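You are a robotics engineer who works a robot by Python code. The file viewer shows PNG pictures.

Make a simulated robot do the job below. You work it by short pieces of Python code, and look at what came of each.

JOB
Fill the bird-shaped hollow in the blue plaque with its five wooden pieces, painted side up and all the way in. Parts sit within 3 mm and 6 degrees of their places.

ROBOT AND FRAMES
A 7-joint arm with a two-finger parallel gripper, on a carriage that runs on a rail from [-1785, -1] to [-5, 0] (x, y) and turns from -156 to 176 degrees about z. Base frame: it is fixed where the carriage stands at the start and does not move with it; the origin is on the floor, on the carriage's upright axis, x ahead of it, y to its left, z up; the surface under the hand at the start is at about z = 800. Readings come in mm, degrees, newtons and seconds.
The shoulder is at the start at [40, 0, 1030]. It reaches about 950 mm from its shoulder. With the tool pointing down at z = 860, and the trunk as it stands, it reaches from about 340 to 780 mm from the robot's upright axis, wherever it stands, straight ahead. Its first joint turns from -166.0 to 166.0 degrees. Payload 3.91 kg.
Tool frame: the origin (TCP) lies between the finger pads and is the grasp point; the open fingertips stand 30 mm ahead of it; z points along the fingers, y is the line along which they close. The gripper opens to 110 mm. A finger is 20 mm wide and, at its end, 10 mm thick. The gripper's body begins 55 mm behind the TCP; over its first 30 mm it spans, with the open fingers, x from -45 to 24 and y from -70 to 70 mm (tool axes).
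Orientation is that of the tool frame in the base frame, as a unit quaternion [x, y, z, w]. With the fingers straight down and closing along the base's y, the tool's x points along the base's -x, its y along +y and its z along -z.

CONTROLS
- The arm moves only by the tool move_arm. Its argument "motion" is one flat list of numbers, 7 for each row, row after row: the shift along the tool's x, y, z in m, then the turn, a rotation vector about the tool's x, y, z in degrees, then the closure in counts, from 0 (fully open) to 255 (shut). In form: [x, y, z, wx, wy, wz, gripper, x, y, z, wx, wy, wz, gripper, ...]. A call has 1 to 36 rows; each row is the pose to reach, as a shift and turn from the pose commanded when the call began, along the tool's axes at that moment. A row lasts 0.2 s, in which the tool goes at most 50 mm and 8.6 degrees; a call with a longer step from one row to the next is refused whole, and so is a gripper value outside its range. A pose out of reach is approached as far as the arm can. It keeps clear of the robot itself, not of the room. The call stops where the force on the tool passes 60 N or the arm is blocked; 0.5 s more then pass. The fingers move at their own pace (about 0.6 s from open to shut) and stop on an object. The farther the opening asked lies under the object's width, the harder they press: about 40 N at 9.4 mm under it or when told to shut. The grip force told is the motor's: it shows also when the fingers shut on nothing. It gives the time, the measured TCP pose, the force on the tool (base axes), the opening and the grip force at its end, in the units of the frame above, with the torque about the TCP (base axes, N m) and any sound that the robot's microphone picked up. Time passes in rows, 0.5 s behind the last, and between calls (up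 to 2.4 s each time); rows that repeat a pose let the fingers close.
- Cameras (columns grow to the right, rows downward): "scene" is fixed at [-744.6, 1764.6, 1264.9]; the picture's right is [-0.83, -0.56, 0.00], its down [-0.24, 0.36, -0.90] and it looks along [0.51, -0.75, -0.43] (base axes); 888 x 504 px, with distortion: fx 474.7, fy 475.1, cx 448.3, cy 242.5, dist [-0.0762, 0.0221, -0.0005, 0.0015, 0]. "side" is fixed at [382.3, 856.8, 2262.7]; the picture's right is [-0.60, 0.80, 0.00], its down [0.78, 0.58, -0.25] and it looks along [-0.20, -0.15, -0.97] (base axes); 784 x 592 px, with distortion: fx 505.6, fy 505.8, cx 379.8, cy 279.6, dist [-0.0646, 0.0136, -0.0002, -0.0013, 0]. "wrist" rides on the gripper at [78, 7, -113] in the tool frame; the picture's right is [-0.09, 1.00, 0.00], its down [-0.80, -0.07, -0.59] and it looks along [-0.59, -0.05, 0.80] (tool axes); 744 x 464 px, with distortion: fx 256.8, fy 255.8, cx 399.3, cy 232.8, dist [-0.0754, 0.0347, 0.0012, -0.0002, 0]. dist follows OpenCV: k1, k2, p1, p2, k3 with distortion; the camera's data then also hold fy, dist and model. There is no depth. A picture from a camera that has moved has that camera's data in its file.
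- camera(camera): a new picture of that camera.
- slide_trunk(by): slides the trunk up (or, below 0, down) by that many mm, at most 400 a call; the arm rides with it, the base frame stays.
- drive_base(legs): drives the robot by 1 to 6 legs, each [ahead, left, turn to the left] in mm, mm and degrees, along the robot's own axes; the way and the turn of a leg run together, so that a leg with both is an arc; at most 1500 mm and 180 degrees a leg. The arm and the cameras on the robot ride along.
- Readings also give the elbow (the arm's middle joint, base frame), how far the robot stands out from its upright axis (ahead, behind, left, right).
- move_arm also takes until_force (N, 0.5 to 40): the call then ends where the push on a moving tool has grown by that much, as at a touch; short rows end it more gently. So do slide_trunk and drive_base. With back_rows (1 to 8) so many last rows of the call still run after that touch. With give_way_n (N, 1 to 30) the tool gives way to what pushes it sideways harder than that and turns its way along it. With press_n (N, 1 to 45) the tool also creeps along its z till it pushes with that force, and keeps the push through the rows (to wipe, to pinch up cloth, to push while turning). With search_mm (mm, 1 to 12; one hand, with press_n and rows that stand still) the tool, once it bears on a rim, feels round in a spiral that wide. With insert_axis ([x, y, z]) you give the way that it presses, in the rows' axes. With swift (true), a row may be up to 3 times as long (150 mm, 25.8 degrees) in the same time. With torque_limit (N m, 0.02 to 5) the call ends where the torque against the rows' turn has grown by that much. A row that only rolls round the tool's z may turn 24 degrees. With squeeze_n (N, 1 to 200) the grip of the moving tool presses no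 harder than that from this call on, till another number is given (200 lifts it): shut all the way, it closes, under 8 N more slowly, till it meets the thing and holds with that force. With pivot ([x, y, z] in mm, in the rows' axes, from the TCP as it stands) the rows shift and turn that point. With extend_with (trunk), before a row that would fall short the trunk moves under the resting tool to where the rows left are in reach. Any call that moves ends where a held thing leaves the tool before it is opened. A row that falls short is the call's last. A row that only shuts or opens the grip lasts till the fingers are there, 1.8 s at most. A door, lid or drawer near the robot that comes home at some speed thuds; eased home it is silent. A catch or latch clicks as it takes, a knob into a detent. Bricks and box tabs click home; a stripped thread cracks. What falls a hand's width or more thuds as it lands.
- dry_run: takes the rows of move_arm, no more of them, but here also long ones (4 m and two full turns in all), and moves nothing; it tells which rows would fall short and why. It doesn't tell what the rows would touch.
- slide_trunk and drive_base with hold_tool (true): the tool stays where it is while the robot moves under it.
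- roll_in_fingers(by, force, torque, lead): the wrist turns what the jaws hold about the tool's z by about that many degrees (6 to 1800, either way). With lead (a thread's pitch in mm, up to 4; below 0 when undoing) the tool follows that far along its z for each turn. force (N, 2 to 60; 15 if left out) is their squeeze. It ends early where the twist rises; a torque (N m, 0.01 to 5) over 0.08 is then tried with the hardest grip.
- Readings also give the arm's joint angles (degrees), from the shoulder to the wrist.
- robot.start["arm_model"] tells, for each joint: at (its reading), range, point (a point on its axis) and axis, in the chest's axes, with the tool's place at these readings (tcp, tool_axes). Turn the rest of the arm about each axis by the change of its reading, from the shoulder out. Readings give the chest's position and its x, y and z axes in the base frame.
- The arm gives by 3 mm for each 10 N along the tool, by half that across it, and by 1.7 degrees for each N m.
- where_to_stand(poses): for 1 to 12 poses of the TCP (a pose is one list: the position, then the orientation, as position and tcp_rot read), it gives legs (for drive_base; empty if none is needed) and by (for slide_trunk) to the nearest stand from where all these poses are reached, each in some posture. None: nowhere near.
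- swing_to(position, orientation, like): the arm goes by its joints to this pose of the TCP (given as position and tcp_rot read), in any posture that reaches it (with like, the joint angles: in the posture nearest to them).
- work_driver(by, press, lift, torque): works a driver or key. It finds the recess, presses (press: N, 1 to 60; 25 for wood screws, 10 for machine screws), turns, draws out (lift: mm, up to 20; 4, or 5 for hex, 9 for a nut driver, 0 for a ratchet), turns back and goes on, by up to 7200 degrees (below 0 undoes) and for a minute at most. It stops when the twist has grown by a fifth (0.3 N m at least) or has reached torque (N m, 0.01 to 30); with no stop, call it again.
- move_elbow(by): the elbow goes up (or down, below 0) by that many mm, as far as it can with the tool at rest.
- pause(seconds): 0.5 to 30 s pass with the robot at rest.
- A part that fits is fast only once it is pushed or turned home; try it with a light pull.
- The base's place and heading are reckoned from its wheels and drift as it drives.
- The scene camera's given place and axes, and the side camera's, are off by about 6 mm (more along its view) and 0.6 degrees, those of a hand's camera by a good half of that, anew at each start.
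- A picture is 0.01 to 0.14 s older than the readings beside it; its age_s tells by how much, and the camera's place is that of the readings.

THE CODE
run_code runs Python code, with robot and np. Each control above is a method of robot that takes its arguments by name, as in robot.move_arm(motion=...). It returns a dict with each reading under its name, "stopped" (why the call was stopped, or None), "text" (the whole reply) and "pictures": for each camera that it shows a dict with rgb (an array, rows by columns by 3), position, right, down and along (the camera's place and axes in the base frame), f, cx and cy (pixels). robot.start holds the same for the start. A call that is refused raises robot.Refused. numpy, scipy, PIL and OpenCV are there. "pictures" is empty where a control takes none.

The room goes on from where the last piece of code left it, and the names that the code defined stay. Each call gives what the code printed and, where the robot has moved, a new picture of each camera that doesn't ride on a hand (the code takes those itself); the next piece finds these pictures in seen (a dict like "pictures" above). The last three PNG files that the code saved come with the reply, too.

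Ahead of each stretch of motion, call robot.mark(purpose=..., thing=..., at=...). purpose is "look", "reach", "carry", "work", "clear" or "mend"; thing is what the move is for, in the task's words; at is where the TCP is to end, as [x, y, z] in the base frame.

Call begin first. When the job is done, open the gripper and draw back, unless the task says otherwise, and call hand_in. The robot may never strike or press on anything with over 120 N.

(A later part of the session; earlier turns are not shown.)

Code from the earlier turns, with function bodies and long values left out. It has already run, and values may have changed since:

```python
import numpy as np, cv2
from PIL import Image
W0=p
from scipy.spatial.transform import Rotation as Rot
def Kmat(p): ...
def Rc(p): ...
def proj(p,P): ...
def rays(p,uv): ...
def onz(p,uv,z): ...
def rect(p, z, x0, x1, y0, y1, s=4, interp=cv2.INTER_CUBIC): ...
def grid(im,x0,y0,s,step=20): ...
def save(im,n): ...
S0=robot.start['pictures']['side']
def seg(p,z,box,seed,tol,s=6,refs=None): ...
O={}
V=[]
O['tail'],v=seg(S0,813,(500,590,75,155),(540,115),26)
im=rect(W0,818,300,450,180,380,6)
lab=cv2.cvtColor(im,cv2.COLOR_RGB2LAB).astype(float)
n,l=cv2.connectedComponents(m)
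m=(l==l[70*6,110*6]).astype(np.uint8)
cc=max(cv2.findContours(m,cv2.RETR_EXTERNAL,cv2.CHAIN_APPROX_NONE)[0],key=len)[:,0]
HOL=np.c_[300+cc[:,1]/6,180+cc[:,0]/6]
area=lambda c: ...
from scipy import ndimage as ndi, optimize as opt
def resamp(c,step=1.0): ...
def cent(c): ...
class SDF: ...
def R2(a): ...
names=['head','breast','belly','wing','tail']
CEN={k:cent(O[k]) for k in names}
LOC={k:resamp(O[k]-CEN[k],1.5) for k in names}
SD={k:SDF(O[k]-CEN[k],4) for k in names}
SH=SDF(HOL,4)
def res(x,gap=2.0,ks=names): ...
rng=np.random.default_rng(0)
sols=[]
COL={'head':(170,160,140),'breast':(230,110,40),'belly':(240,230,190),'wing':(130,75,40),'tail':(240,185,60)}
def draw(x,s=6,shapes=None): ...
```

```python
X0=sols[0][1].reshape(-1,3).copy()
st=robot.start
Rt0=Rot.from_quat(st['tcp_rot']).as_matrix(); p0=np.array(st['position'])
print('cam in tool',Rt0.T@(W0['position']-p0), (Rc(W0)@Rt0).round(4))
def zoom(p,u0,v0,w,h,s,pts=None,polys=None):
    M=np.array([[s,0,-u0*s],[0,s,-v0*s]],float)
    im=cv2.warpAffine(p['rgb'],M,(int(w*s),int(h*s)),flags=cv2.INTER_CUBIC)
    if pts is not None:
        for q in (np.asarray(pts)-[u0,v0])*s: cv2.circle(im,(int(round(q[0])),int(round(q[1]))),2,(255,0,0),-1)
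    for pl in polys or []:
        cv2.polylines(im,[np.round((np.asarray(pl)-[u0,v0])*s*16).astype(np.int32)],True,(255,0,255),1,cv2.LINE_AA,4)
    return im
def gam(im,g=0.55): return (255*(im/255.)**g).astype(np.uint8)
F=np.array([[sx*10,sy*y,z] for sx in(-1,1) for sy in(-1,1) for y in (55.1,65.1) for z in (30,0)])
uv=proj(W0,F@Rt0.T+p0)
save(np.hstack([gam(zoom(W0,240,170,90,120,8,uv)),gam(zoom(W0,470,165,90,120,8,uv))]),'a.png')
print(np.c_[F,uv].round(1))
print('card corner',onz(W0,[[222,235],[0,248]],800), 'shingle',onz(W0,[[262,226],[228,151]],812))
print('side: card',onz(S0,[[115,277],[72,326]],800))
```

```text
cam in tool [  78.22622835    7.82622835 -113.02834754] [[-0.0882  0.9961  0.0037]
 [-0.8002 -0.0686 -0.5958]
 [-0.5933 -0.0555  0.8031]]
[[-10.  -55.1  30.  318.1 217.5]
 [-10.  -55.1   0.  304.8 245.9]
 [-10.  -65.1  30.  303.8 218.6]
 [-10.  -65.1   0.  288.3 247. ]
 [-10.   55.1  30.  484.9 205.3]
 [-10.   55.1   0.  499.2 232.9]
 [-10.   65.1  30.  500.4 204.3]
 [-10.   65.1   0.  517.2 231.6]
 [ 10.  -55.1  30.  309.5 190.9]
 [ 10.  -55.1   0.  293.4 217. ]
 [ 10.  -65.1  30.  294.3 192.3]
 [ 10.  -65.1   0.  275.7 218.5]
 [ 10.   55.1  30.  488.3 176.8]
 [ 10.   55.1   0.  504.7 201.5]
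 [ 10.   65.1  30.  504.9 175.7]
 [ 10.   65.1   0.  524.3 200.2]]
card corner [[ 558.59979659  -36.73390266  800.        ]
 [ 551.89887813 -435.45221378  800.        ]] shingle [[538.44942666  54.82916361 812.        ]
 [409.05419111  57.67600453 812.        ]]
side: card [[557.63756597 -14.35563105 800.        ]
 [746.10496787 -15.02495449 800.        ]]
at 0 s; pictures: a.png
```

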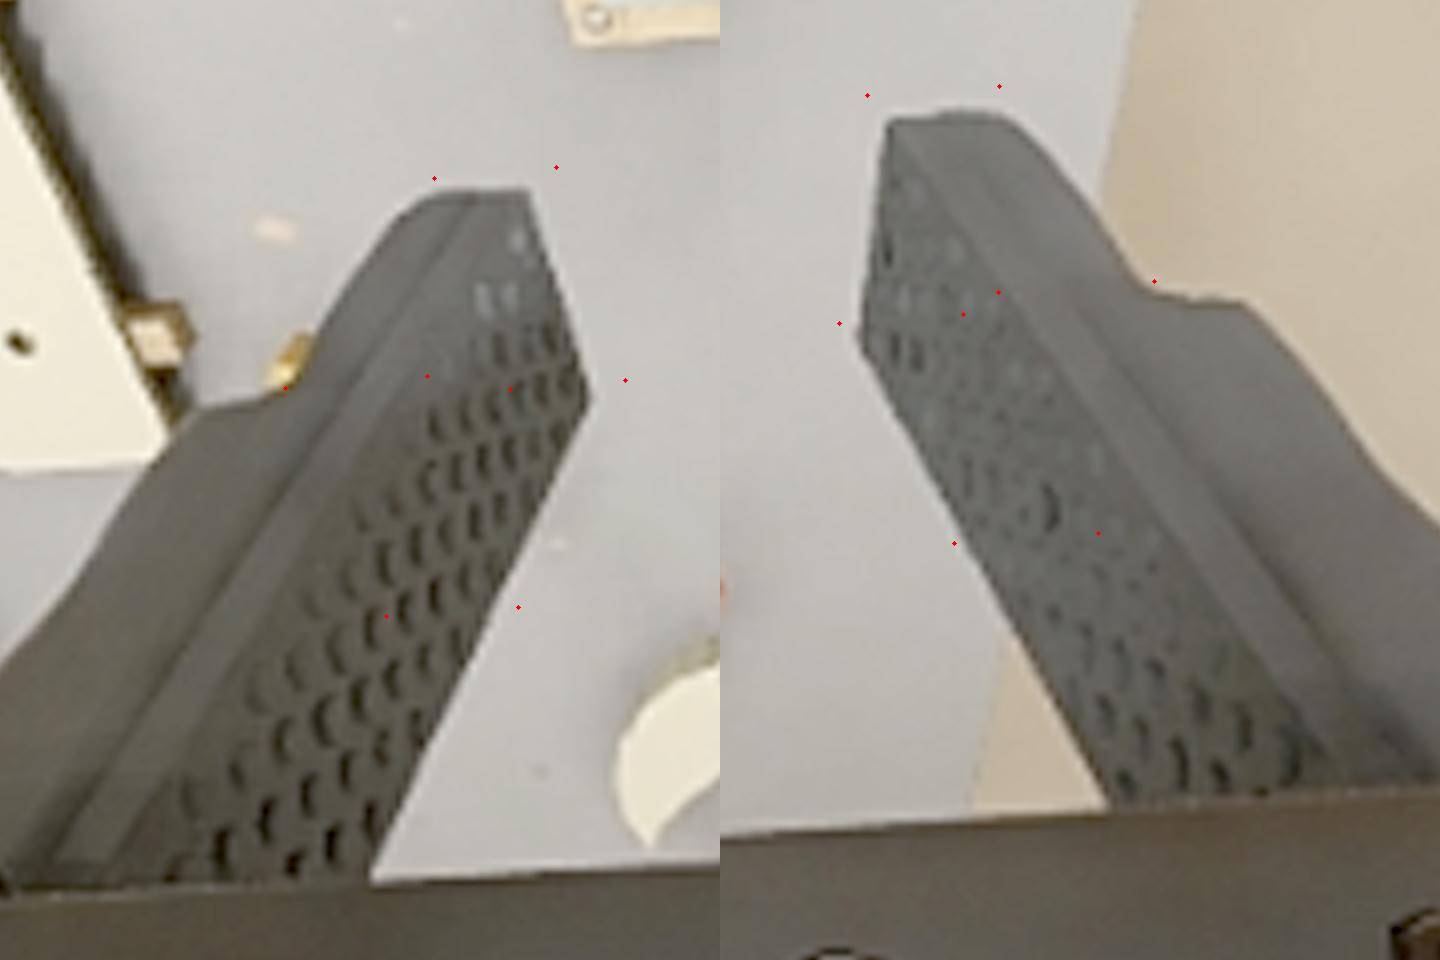

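```python
from scipy.interpolate import CubicSpline, PchipInterpolator
D=np.diag([-1.,1,-1])
def Rpsi(a): return Rot.from_euler('z',a,degrees=True).as_matrix()@D
def psi_of(R): M=R@D; return np.degrees(np.arctan2(M[1,0]-M[0,1],M[0,0]+M[1,1]))
def cnt(g): return float(np.clip(255*(1-g/110.),0,255))
class ST: pass
S=ST(); S.r=robot.start; S.g=0.0; LOG=[]; PICS=[]
def pose(r=None):
    r=r or S.r; return np.array(r['position'],float),Rot.from_quat(r['tcp_rot']).as_matrix()
def rep(r):
    p,R=pose(r); print('pos',p,'psi %.2f'%psi_of(R),'z-axis',R[:,2].round(4),'F',r['contact_force'],'T',r['ft_torque'],'gap',r['finger_gap'],r['finger_force'],'stop',r['stopped'],'q',r['joint angles'])
def plan(pts,psi,g=None,vmax=38,wmax=7.6,n=None,rot_win=(0,1),g_win=(0,1),minrows=3):
    p,R=pose(); ps0=psi_of(R)
    P=np.vstack([p]+[np.array(q,float) for q in pts])
    d=np.r_[0,np.cumsum(np.maximum(np.linalg.norm(np.diff(P,axis=0),axis=1),1e-3)**0.75)]; d/=d[-1]
    sp=PchipInterpolator(d,P,axis=0)
    dpsi=(psi-ps0+180)%360-180
    tilt=Rot.from_matrix(Rpsi(ps0).T@R).as_rotvec()
    g1=S.g if g is None else g
    def ease(t,a=0.22):
        t=np.clip(t,0,1); v=1/(1-a)
        return np.where(t<a,v*t*t/(2*a),np.where(t>1-a,1-v*(1-t)**2/(2*a),v*(t-a/2)))
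    for N in ([n] if n else range(minrows,37)):
        t=np.arange(0,N+1)/N; Q=sp(ease(t)); w=ease((t-rot_win[0])/(rot_win[1]-rot_win[0]),0.15)
        if np.linalg.norm(np.diff(Q,axis=0),axis=1).max()<=vmax and np.abs(np.diff(w)*dpsi).max()<=wmax: break
    rows=[]; gw=np.clip((t-g_win[0])/(g_win[1]-g_win[0]),0,1)
    for i in range(1,N+1):
        Ri=Rpsi(ps0+dpsi*w[i])@Rot.from_rotvec(tilt*(1-t[i])).as_matrix()
        rows+=list(R.T@(Q[i]-p)/1000)+list(Rot.from_matrix(R.T@Ri).as_rotvec(degrees=True))+[int(round(S.g+(g1-S.g)*gw[i]))]
    return [float(v) for v in rows],Q,g1
def go(pts,psi,g=None,kw={},**k):
    rows,Q,g1=plan(pts,psi,g,**k)
    r=robot.move_arm(motion=rows,**kw); S.r=r; S.g=g1; LOG.append(r); print(len(rows)//7,'rows'); rep(r); return r
def snap(name='w.png'):
    p=robot.camera(camera='wrist')['pictures']['wrist']; p['tcp']=pose(); p['gap']=S.r['finger_gap']; PICS.append(p)
    Image.fromarray(p['rgb']).resize((1488,928),Image.LANCZOS).save(name); print('pic',len(PICS)-1); return p
W0['tcp']=pose(); W0['gap']=110.3; PICS.append(W0)
rows,Q,_=plan([[485,185,975]],32,cnt(60))
print(robot.dry_run(motion=rows)['text'])
robot.mark(purpose='reach',thing='tail piece',at=[540,112,837])
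r=go([[485,185,975]],32,cnt(60)); print(r['text'])
W1=snap()
```

```text
every row is in reach
6 rows
pos [485.1 184.8 974.4] psi 32.27 z-axis [-0.0038 -0.0011 -1.    ] F [-0.3, -0.2, 0.4] T [0.01, 0.0, 0.02] gap 59.9 0.1 stop None q [-6.9, 22.5, 19.3, 106.0, -9.1, 53.2, -1.8]
clock: 1.7
position: [485.1, 184.8, 974.4]
tcp_rot: [-0.278, 0.961, 0.0, -0.002]
contact_force: [-0.3, -0.2, 0.4]
ft_torque: [0.01, 0.0, 0.02]
finger_gap: 59.9
finger_force: 0.1
joint angles: [-6.9, 22.5, 19.3, 106.0, -9.1, 53.2, -1.8]
elbow: [215.1, 33.0, 1364.8]
joints allow a turn about the tool's z of: [230.0, -210.0]
trunk travel left (down, up): [-475.0, 115.0]
robot x, y, heading: [-1.5, 0.7, -0.1]
stands out: [544.0, 1994.0, 260.0, 209.0]
chest position: [0.6, 0.5, 1030.1]
chest axes: [[1.0, 0.0, 0.0001], [0.0, 1.0, -0.0001], [-0.0001, 0.0001, 1.0]]
pic 1
at 2 s; pictures: scene, side, w.png
```

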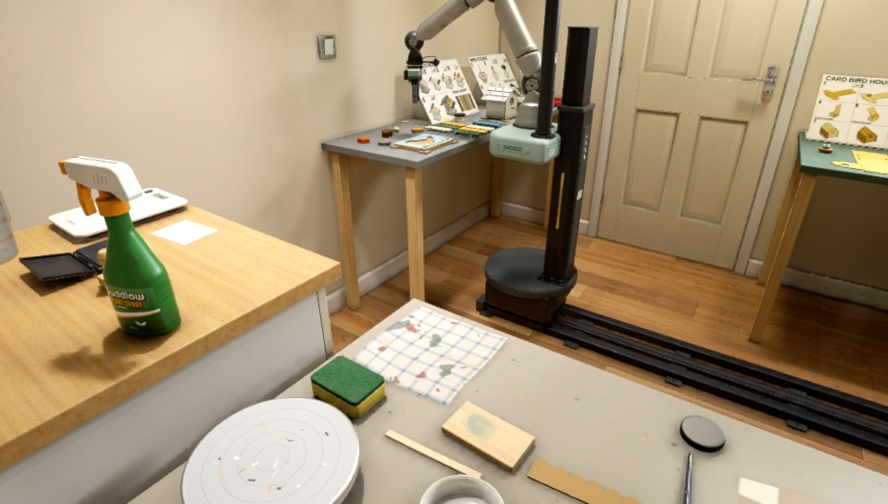

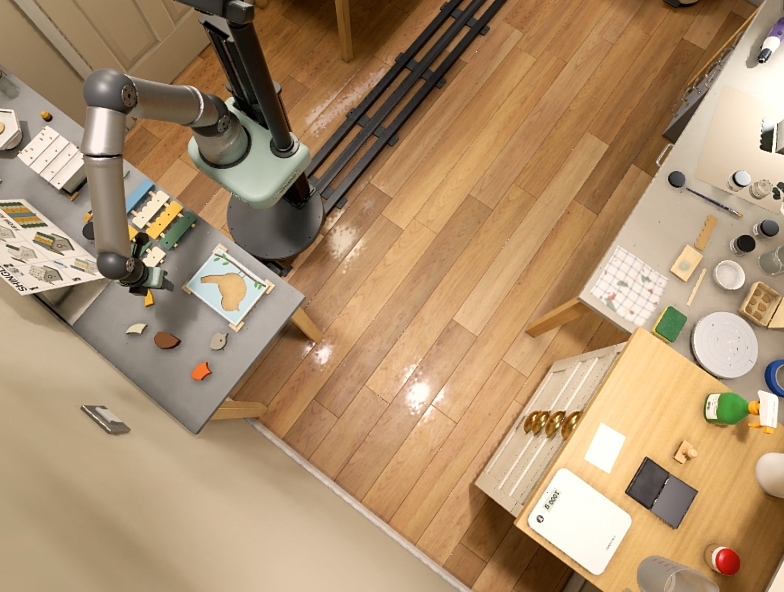

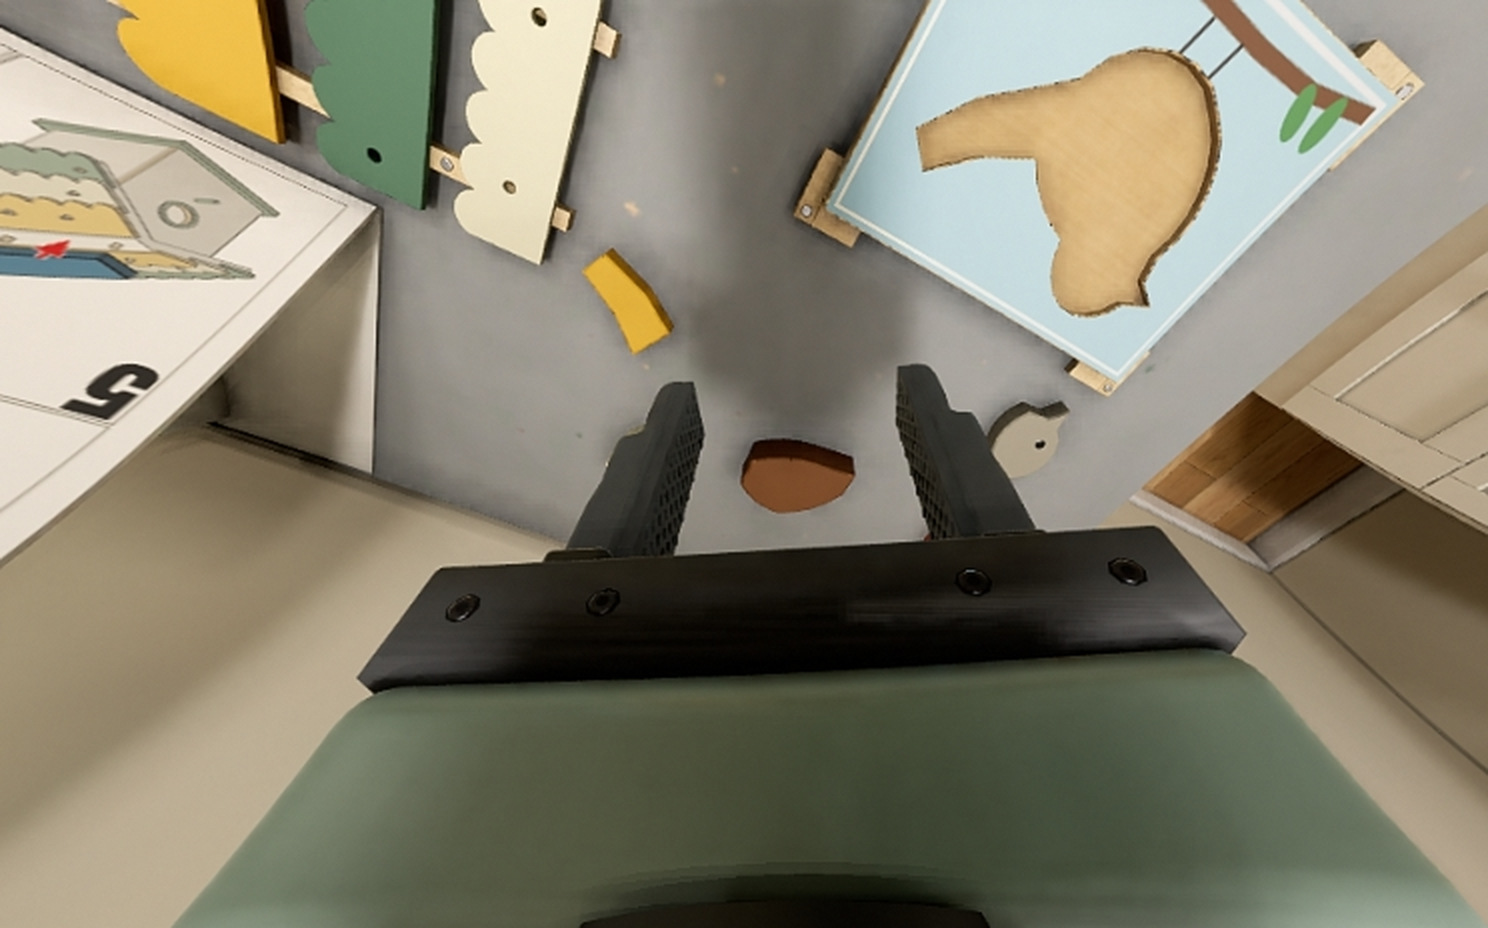

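```python
save(grid(rect(W1,814,280,465,160,400,6),280,160,6,10),'b.png')
save(grid(rect(W1,813,470,660,40,410,4),470,40,4,10),'a.png')
F=np.array([[sx*10,sy*y,z] for sx in(-1,1) for sy in(-1,1) for y in (30,40) for z in (30,0)])
uv=proj(W1,F@W1['tcp'][1].T+W1['tcp'][0])
save(np.hstack([gam(zoom(W1,280,170,90,120,8,uv)),gam(zoom(W1,430,165,90,120,8,uv))]),'c.png')
```

```text
at 2 s; pictures: b.png, a.png, c.png
```

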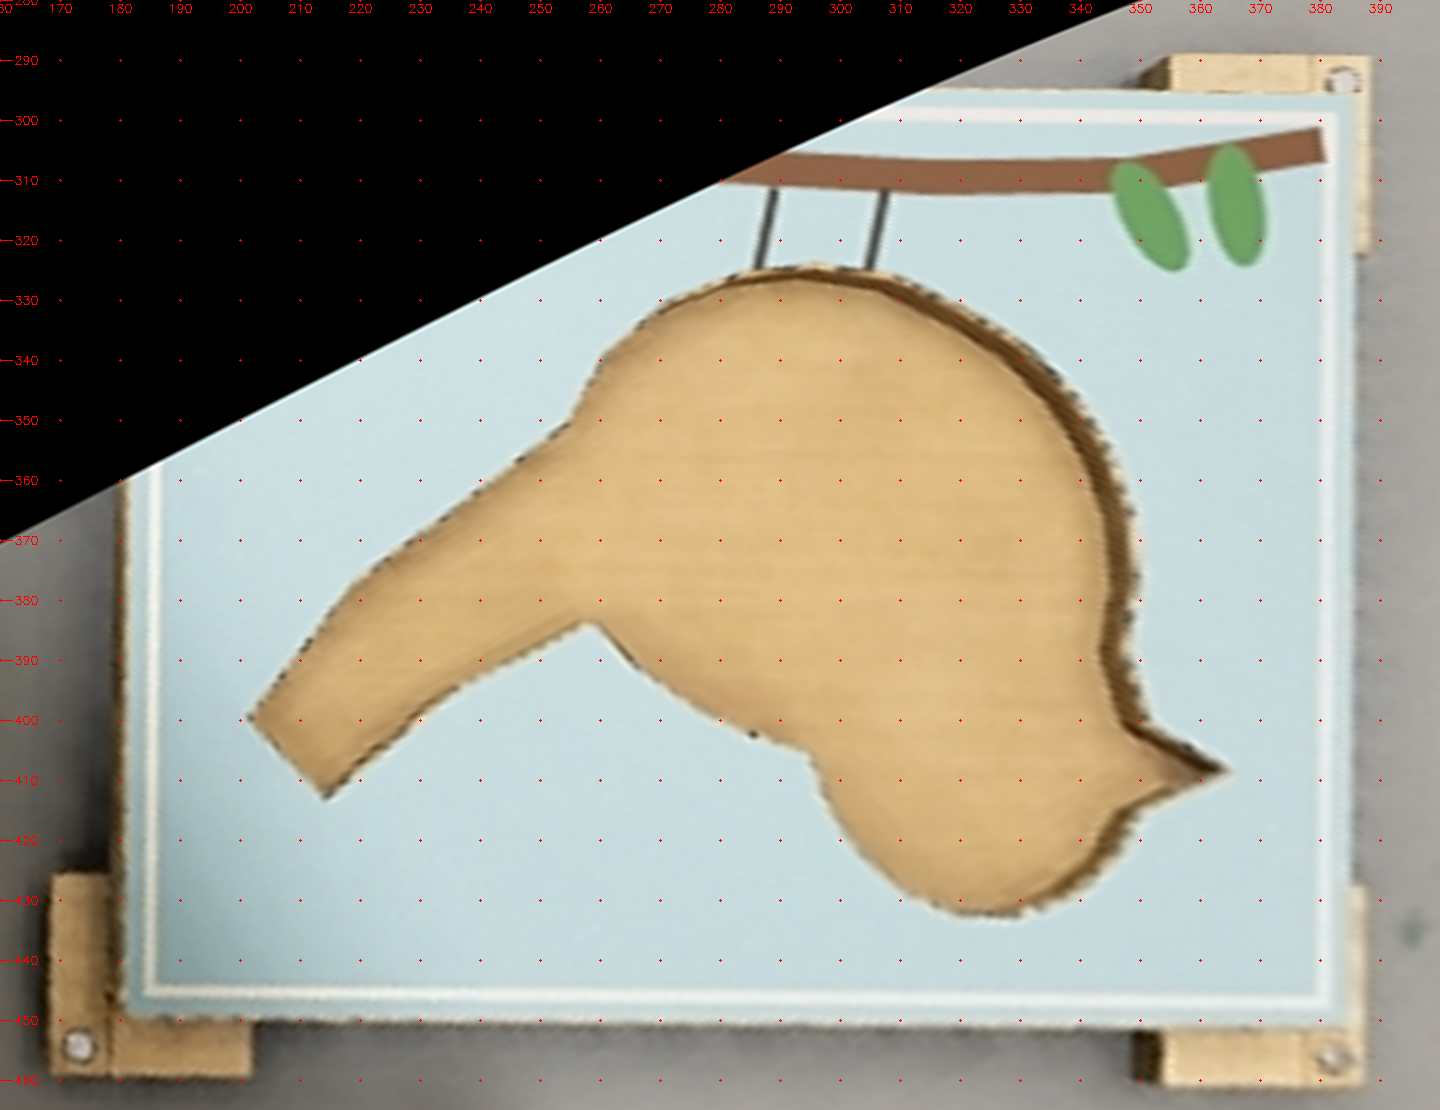

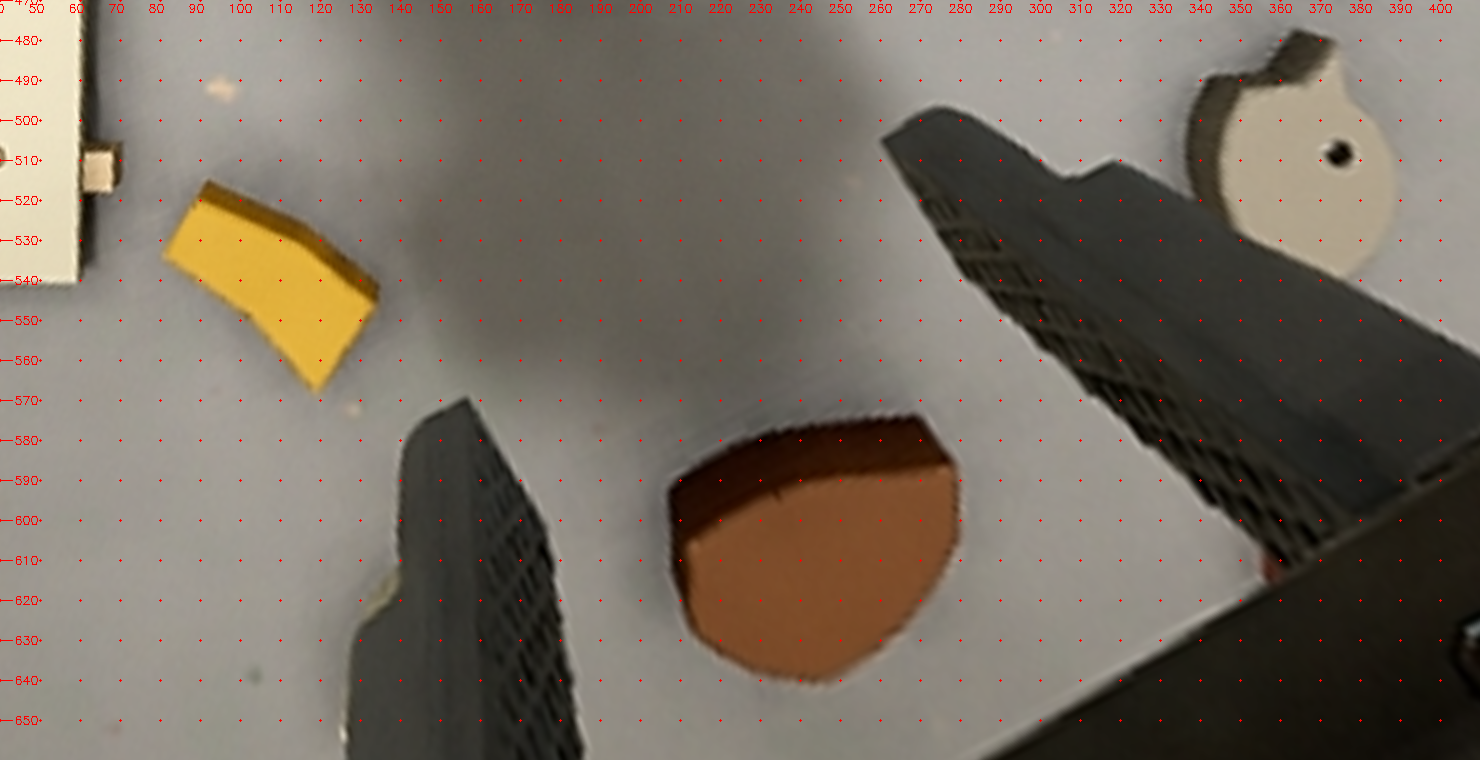

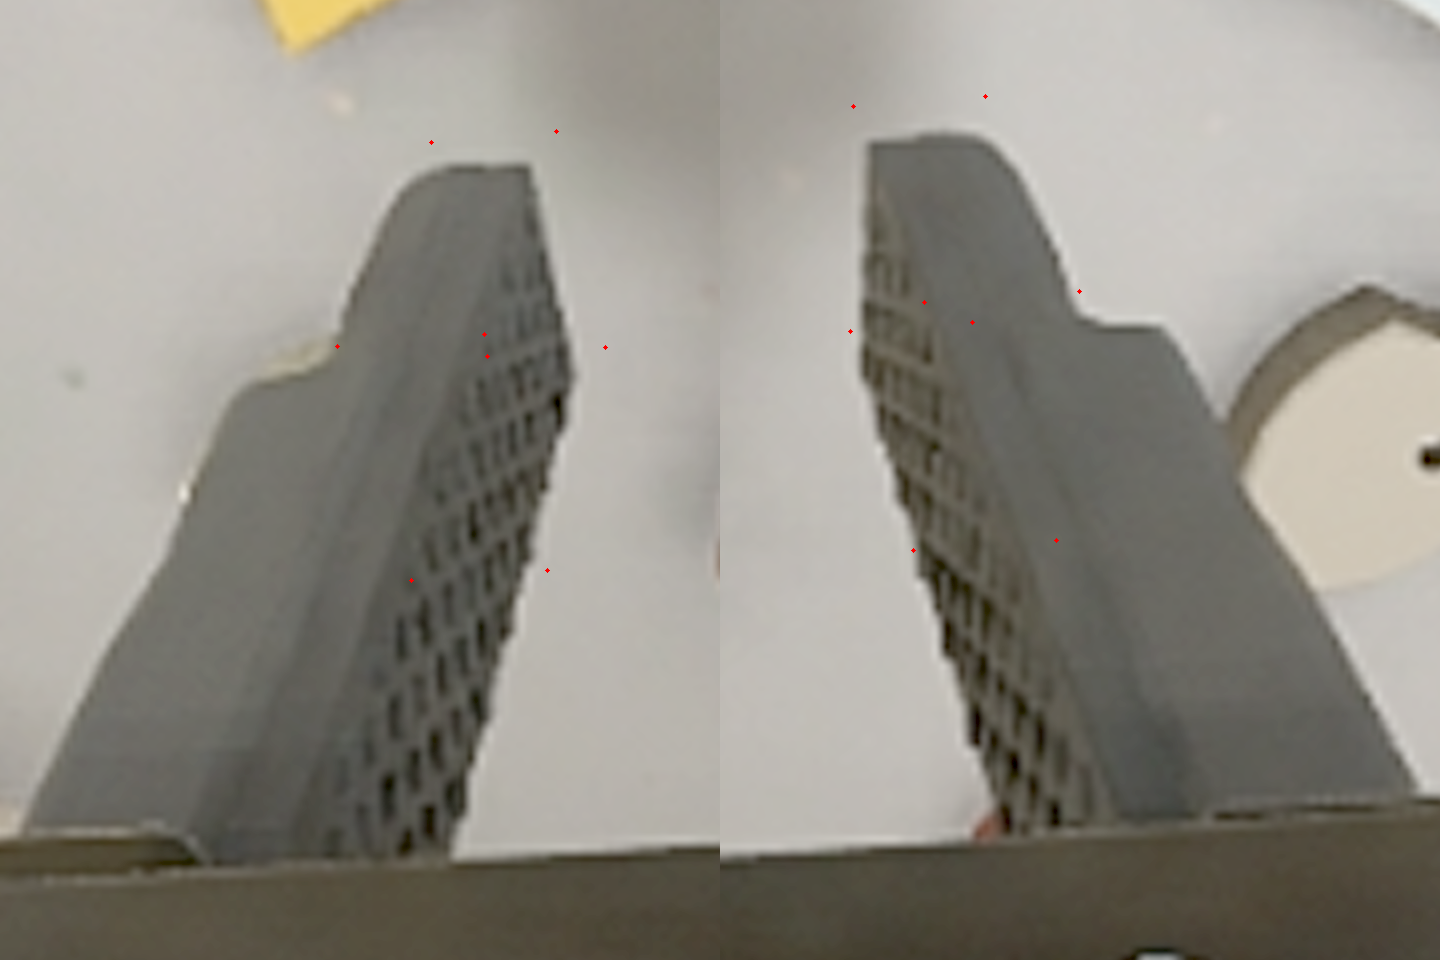

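```python
r=go([[520,128,915],[534,104,885]],52,cnt(40))
W2=snap()
for p in PICS:
    t,R=p['tcp']; print(R.T@(p['position']-t), Rot.from_matrix((Rc(p)@R).T).as_euler('xyz',degrees=True))
save(grid(rect(W2,824,280,465,160,400,6),280,160,6,10),'b.png')
save(grid(rect(W2,820,480,680,50,200,6),480,50,6,10),'a.png')
```

```text
5 rows
pos [534.  104.3 887.2] psi 51.80 z-axis [ 0.0071 -0.001  -1.    ] F [-0.1, 0.4, -1.1] T [0.02, 0.01, -0.01] gap 40.5 0.0 stop None q [3.0, 33.3, 19.3, 105.8, -15.7, 43.1, -26.8]
pic 2
[  78.22622835    7.82622835 -113.02834754] [-36.5729928   -0.21274915  95.0593542 ]
[  78.02229656    7.24661649 -114.69318981] [-3.65303716e+01 -1.01942879e-02  9.51945602e+01]
[  78.07025781    7.01893321 -112.63138738] [-3.64544767e+01  6.11574570e-02  9.52224199e+01]
at 3 s; pictures: scene, side, w.png, b.png, a.png
```

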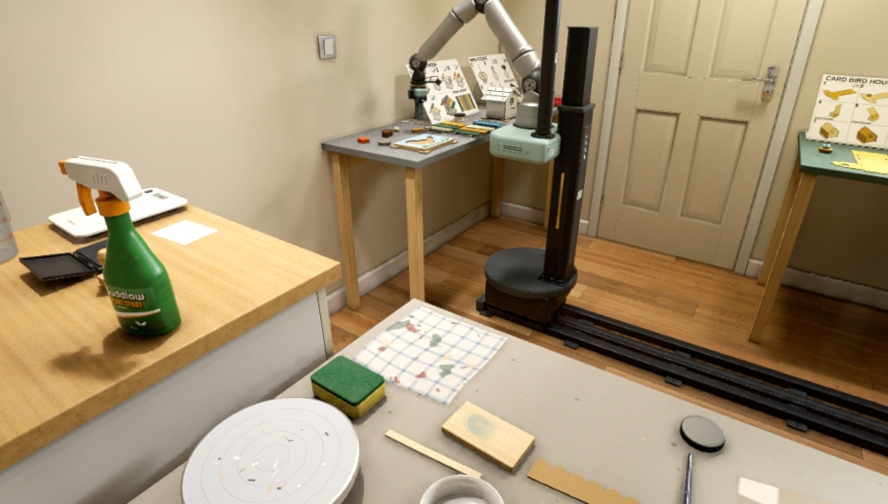

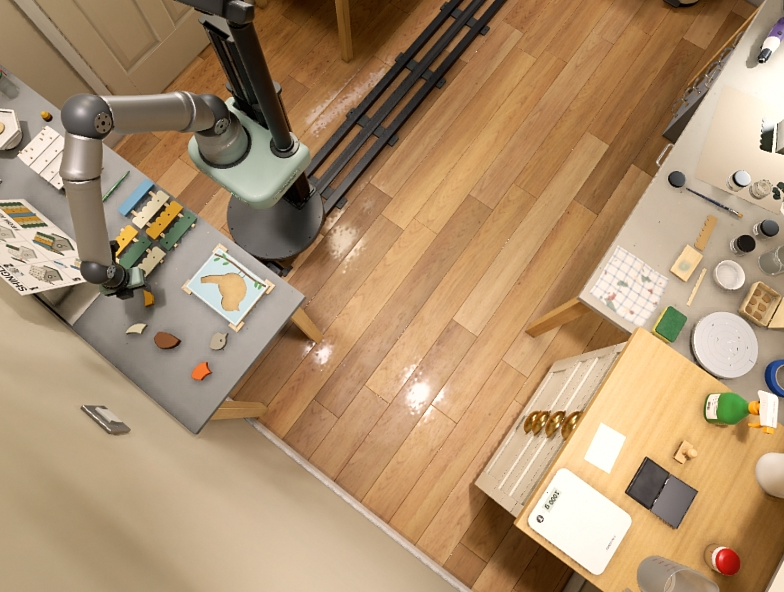

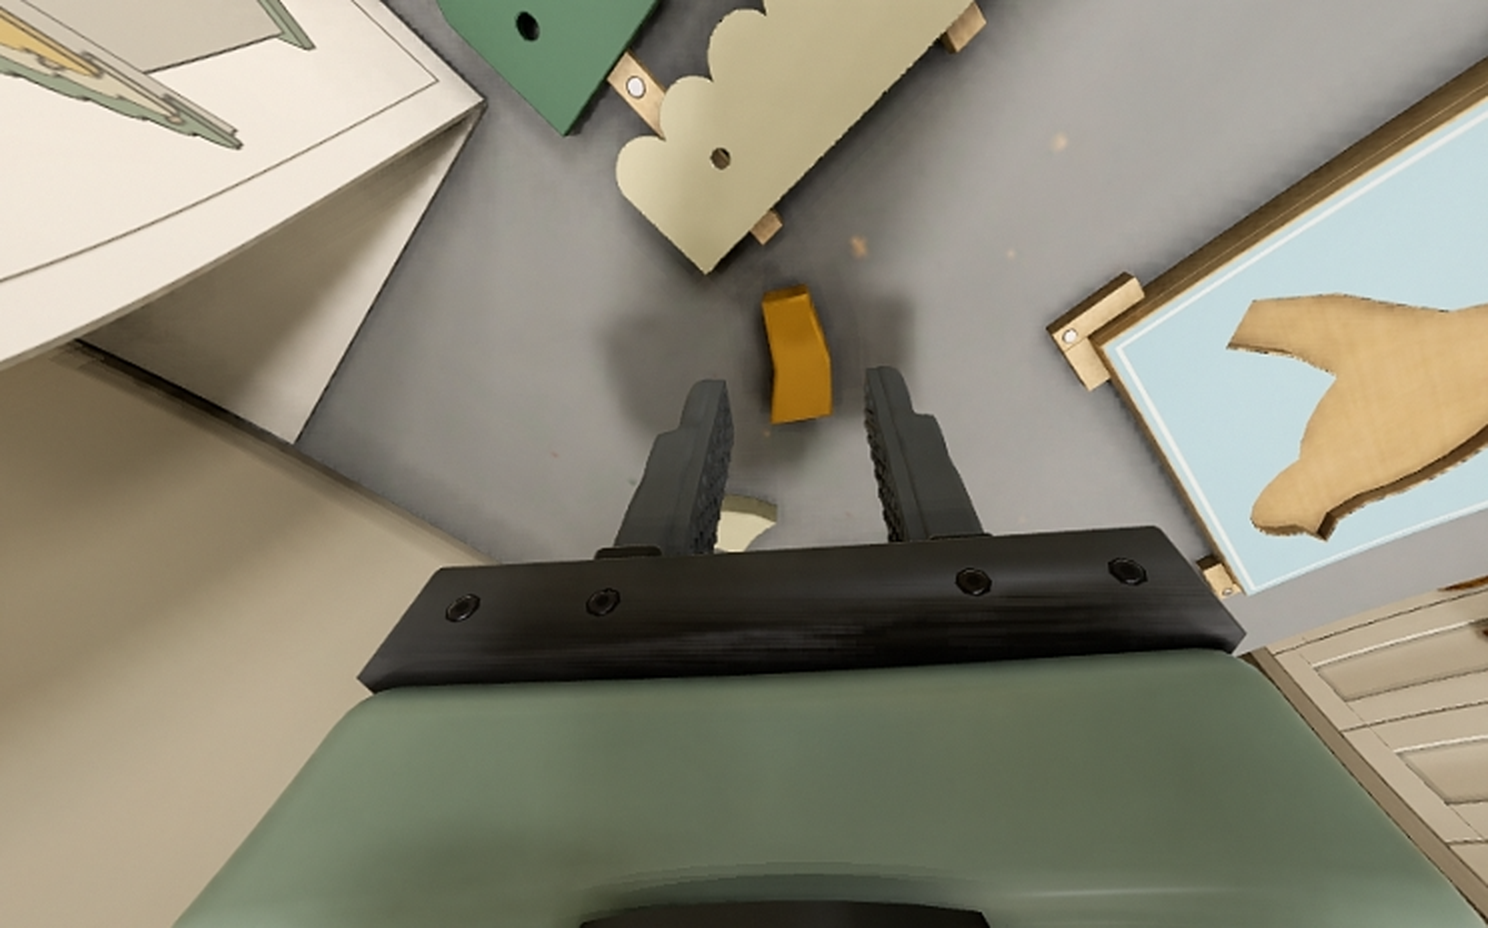

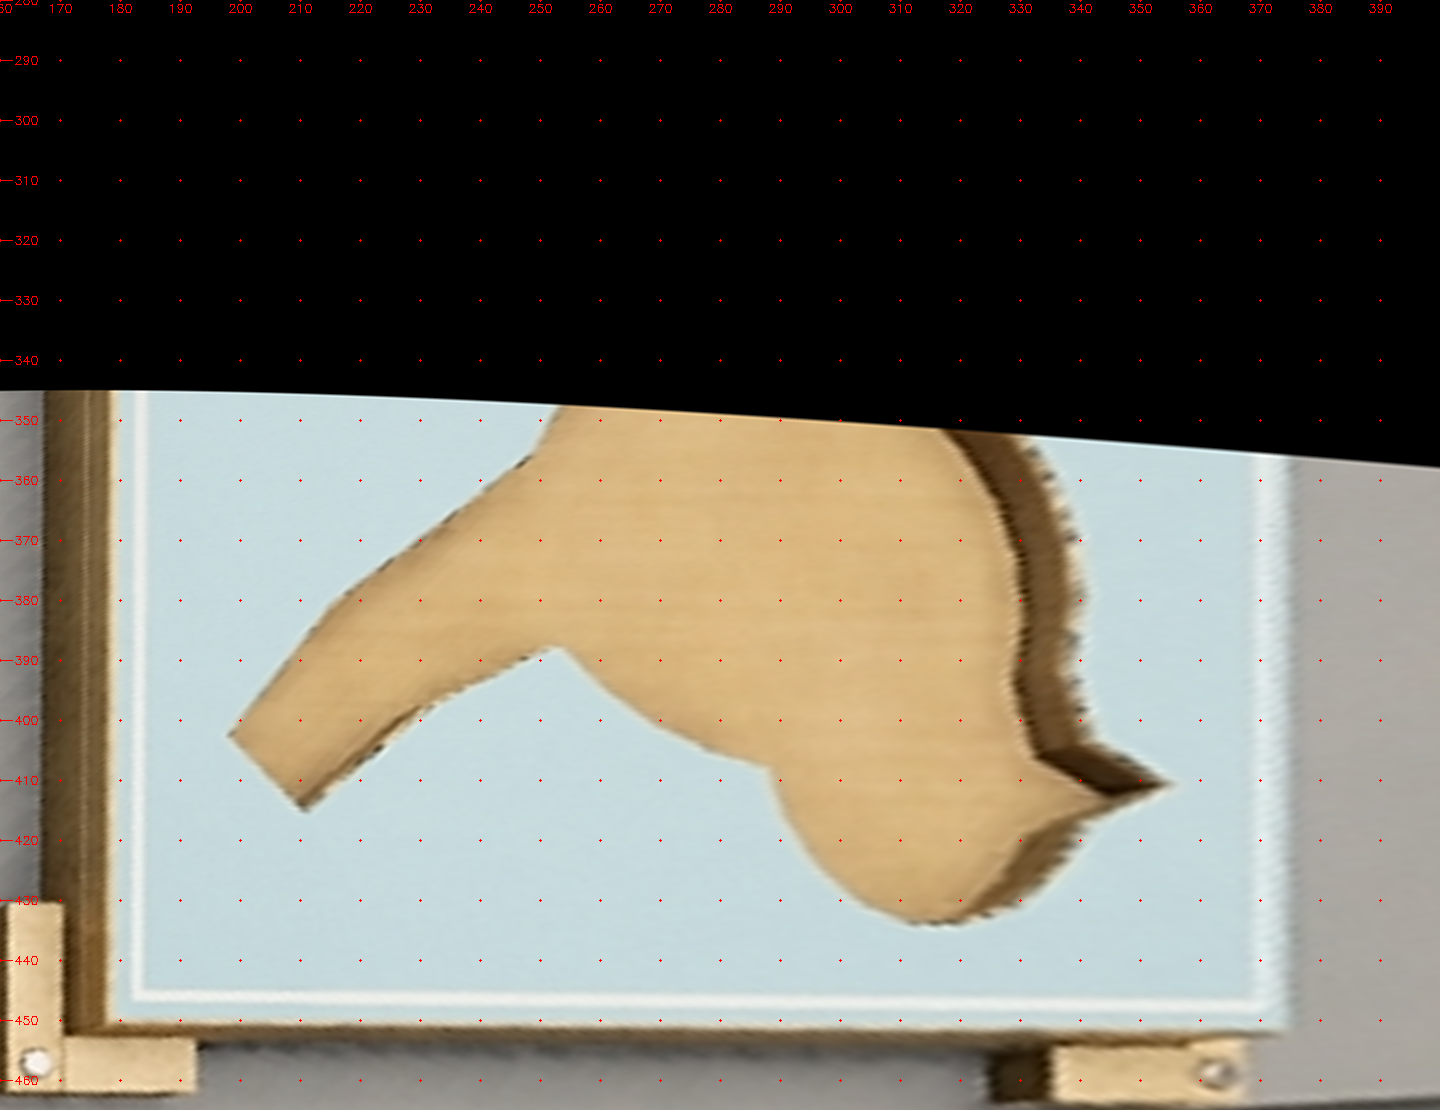

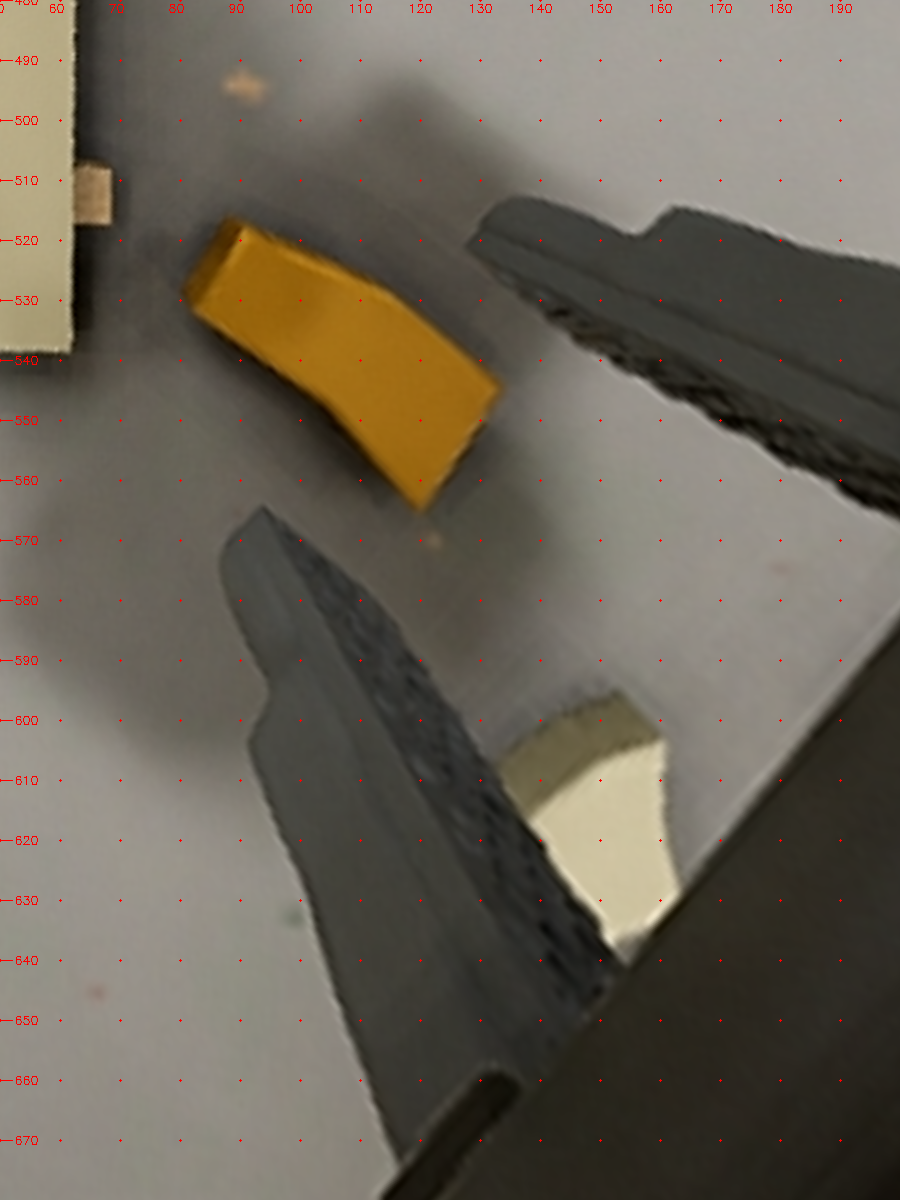

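```python
for i in range(3):
    rr=robot.camera(camera='wrist'); q=rr['pictures']['wrist']; print(q['position'],q['along'],q['right'],list(rr.keys()))
# nominal mount from the readings
def mount_avg():
    ts=[p['tcp'][1].T@(p['position']-p['tcp'][0]) for p in PICS]
    Rs=Rot.from_matrix([(Rc(p)@p['tcp'][1]).T for p in PICS]).mean().as_matrix()
    return np.mean(ts,0),Rs
tm,Rm=mount_avg(); print(tm,Rm.T.round(4))
AM=robot.start['arm_model']
def fk(r):
    q=np.array(r['joint angles'])-np.array(AM['at']); R=np.eye(3); t=np.zeros(3)
    for a,pt,ax in zip(q,AM['point'],AM['axis']):
        ax=np.array(ax)/np.linalg.norm(ax); Ri=Rot.from_rotvec(ax*a,degrees=True).as_matrix(); ti=np.array(pt)-Ri@pt
        t=R@ti+t; R=R@Ri
    C=np.array(r['chest axes']).T
    return C@(R@np.array(AM['tcp'])+t)+r['chest position'], C@R@np.array(AM['tool_axes']).T
for r_,p in zip([robot.start]+LOG,PICS):
    t,R=fk(r_); print(t.round(2),R.T@(p['position']-t), Rot.from_matrix((Rc(p)@R).T).as_euler('xyz',degrees=True))
ims=[grid(rect(p,806,330,700,-40,440,1.5),330,-40,1.5,20) for p in PICS]
save(np.vstack([np.hstack(ims[:2]),np.hstack([ims[2],ims[2]*0])]),'a.png')
```

```text
[479.4  47.4 999.5] [ 0.4135  0.4313 -0.8018] [-0.7263  0.6874 -0.0048] ['stopped', 'text', 'taken', 'pictures']
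[479.4  47.4 999.5] [ 0.4135  0.4313 -0.8018] [-0.7263  0.6874 -0.0048] ['stopped', 'text', 'taken', 'pictures']
[479.4  47.4 999.5] [ 0.4135  0.4313 -0.8018] [-0.7263  0.6874 -0.0048] ['stopped', 'text', 'taken', 'pictures']
[  78.10626091    7.36392601 -113.45097491] [[-8.990e-02  9.959e-01  9.000e-04]
 [-8.005e-01 -7.170e-02 -5.951e-01]
 [-5.926e-01 -5.430e-02  8.037e-01]]
[ 394.45  301.28 1047.17] [  77.94717743    6.70566331 -113.63022747] [-3.64475439e+01 -5.32832144e-02  9.51318597e+01]
[486.08 185.41 975.71] [  79.15409962    6.94892832 -113.40929386] [-3.65084888e+01  4.71113146e-02  9.50638628e+01]
[534.22 104.86 886.77] [  78.75808696    6.54415279 -113.00317127] [-36.49627856   0.10985088  95.06932045]
at 3 s; pictures: a.png
```

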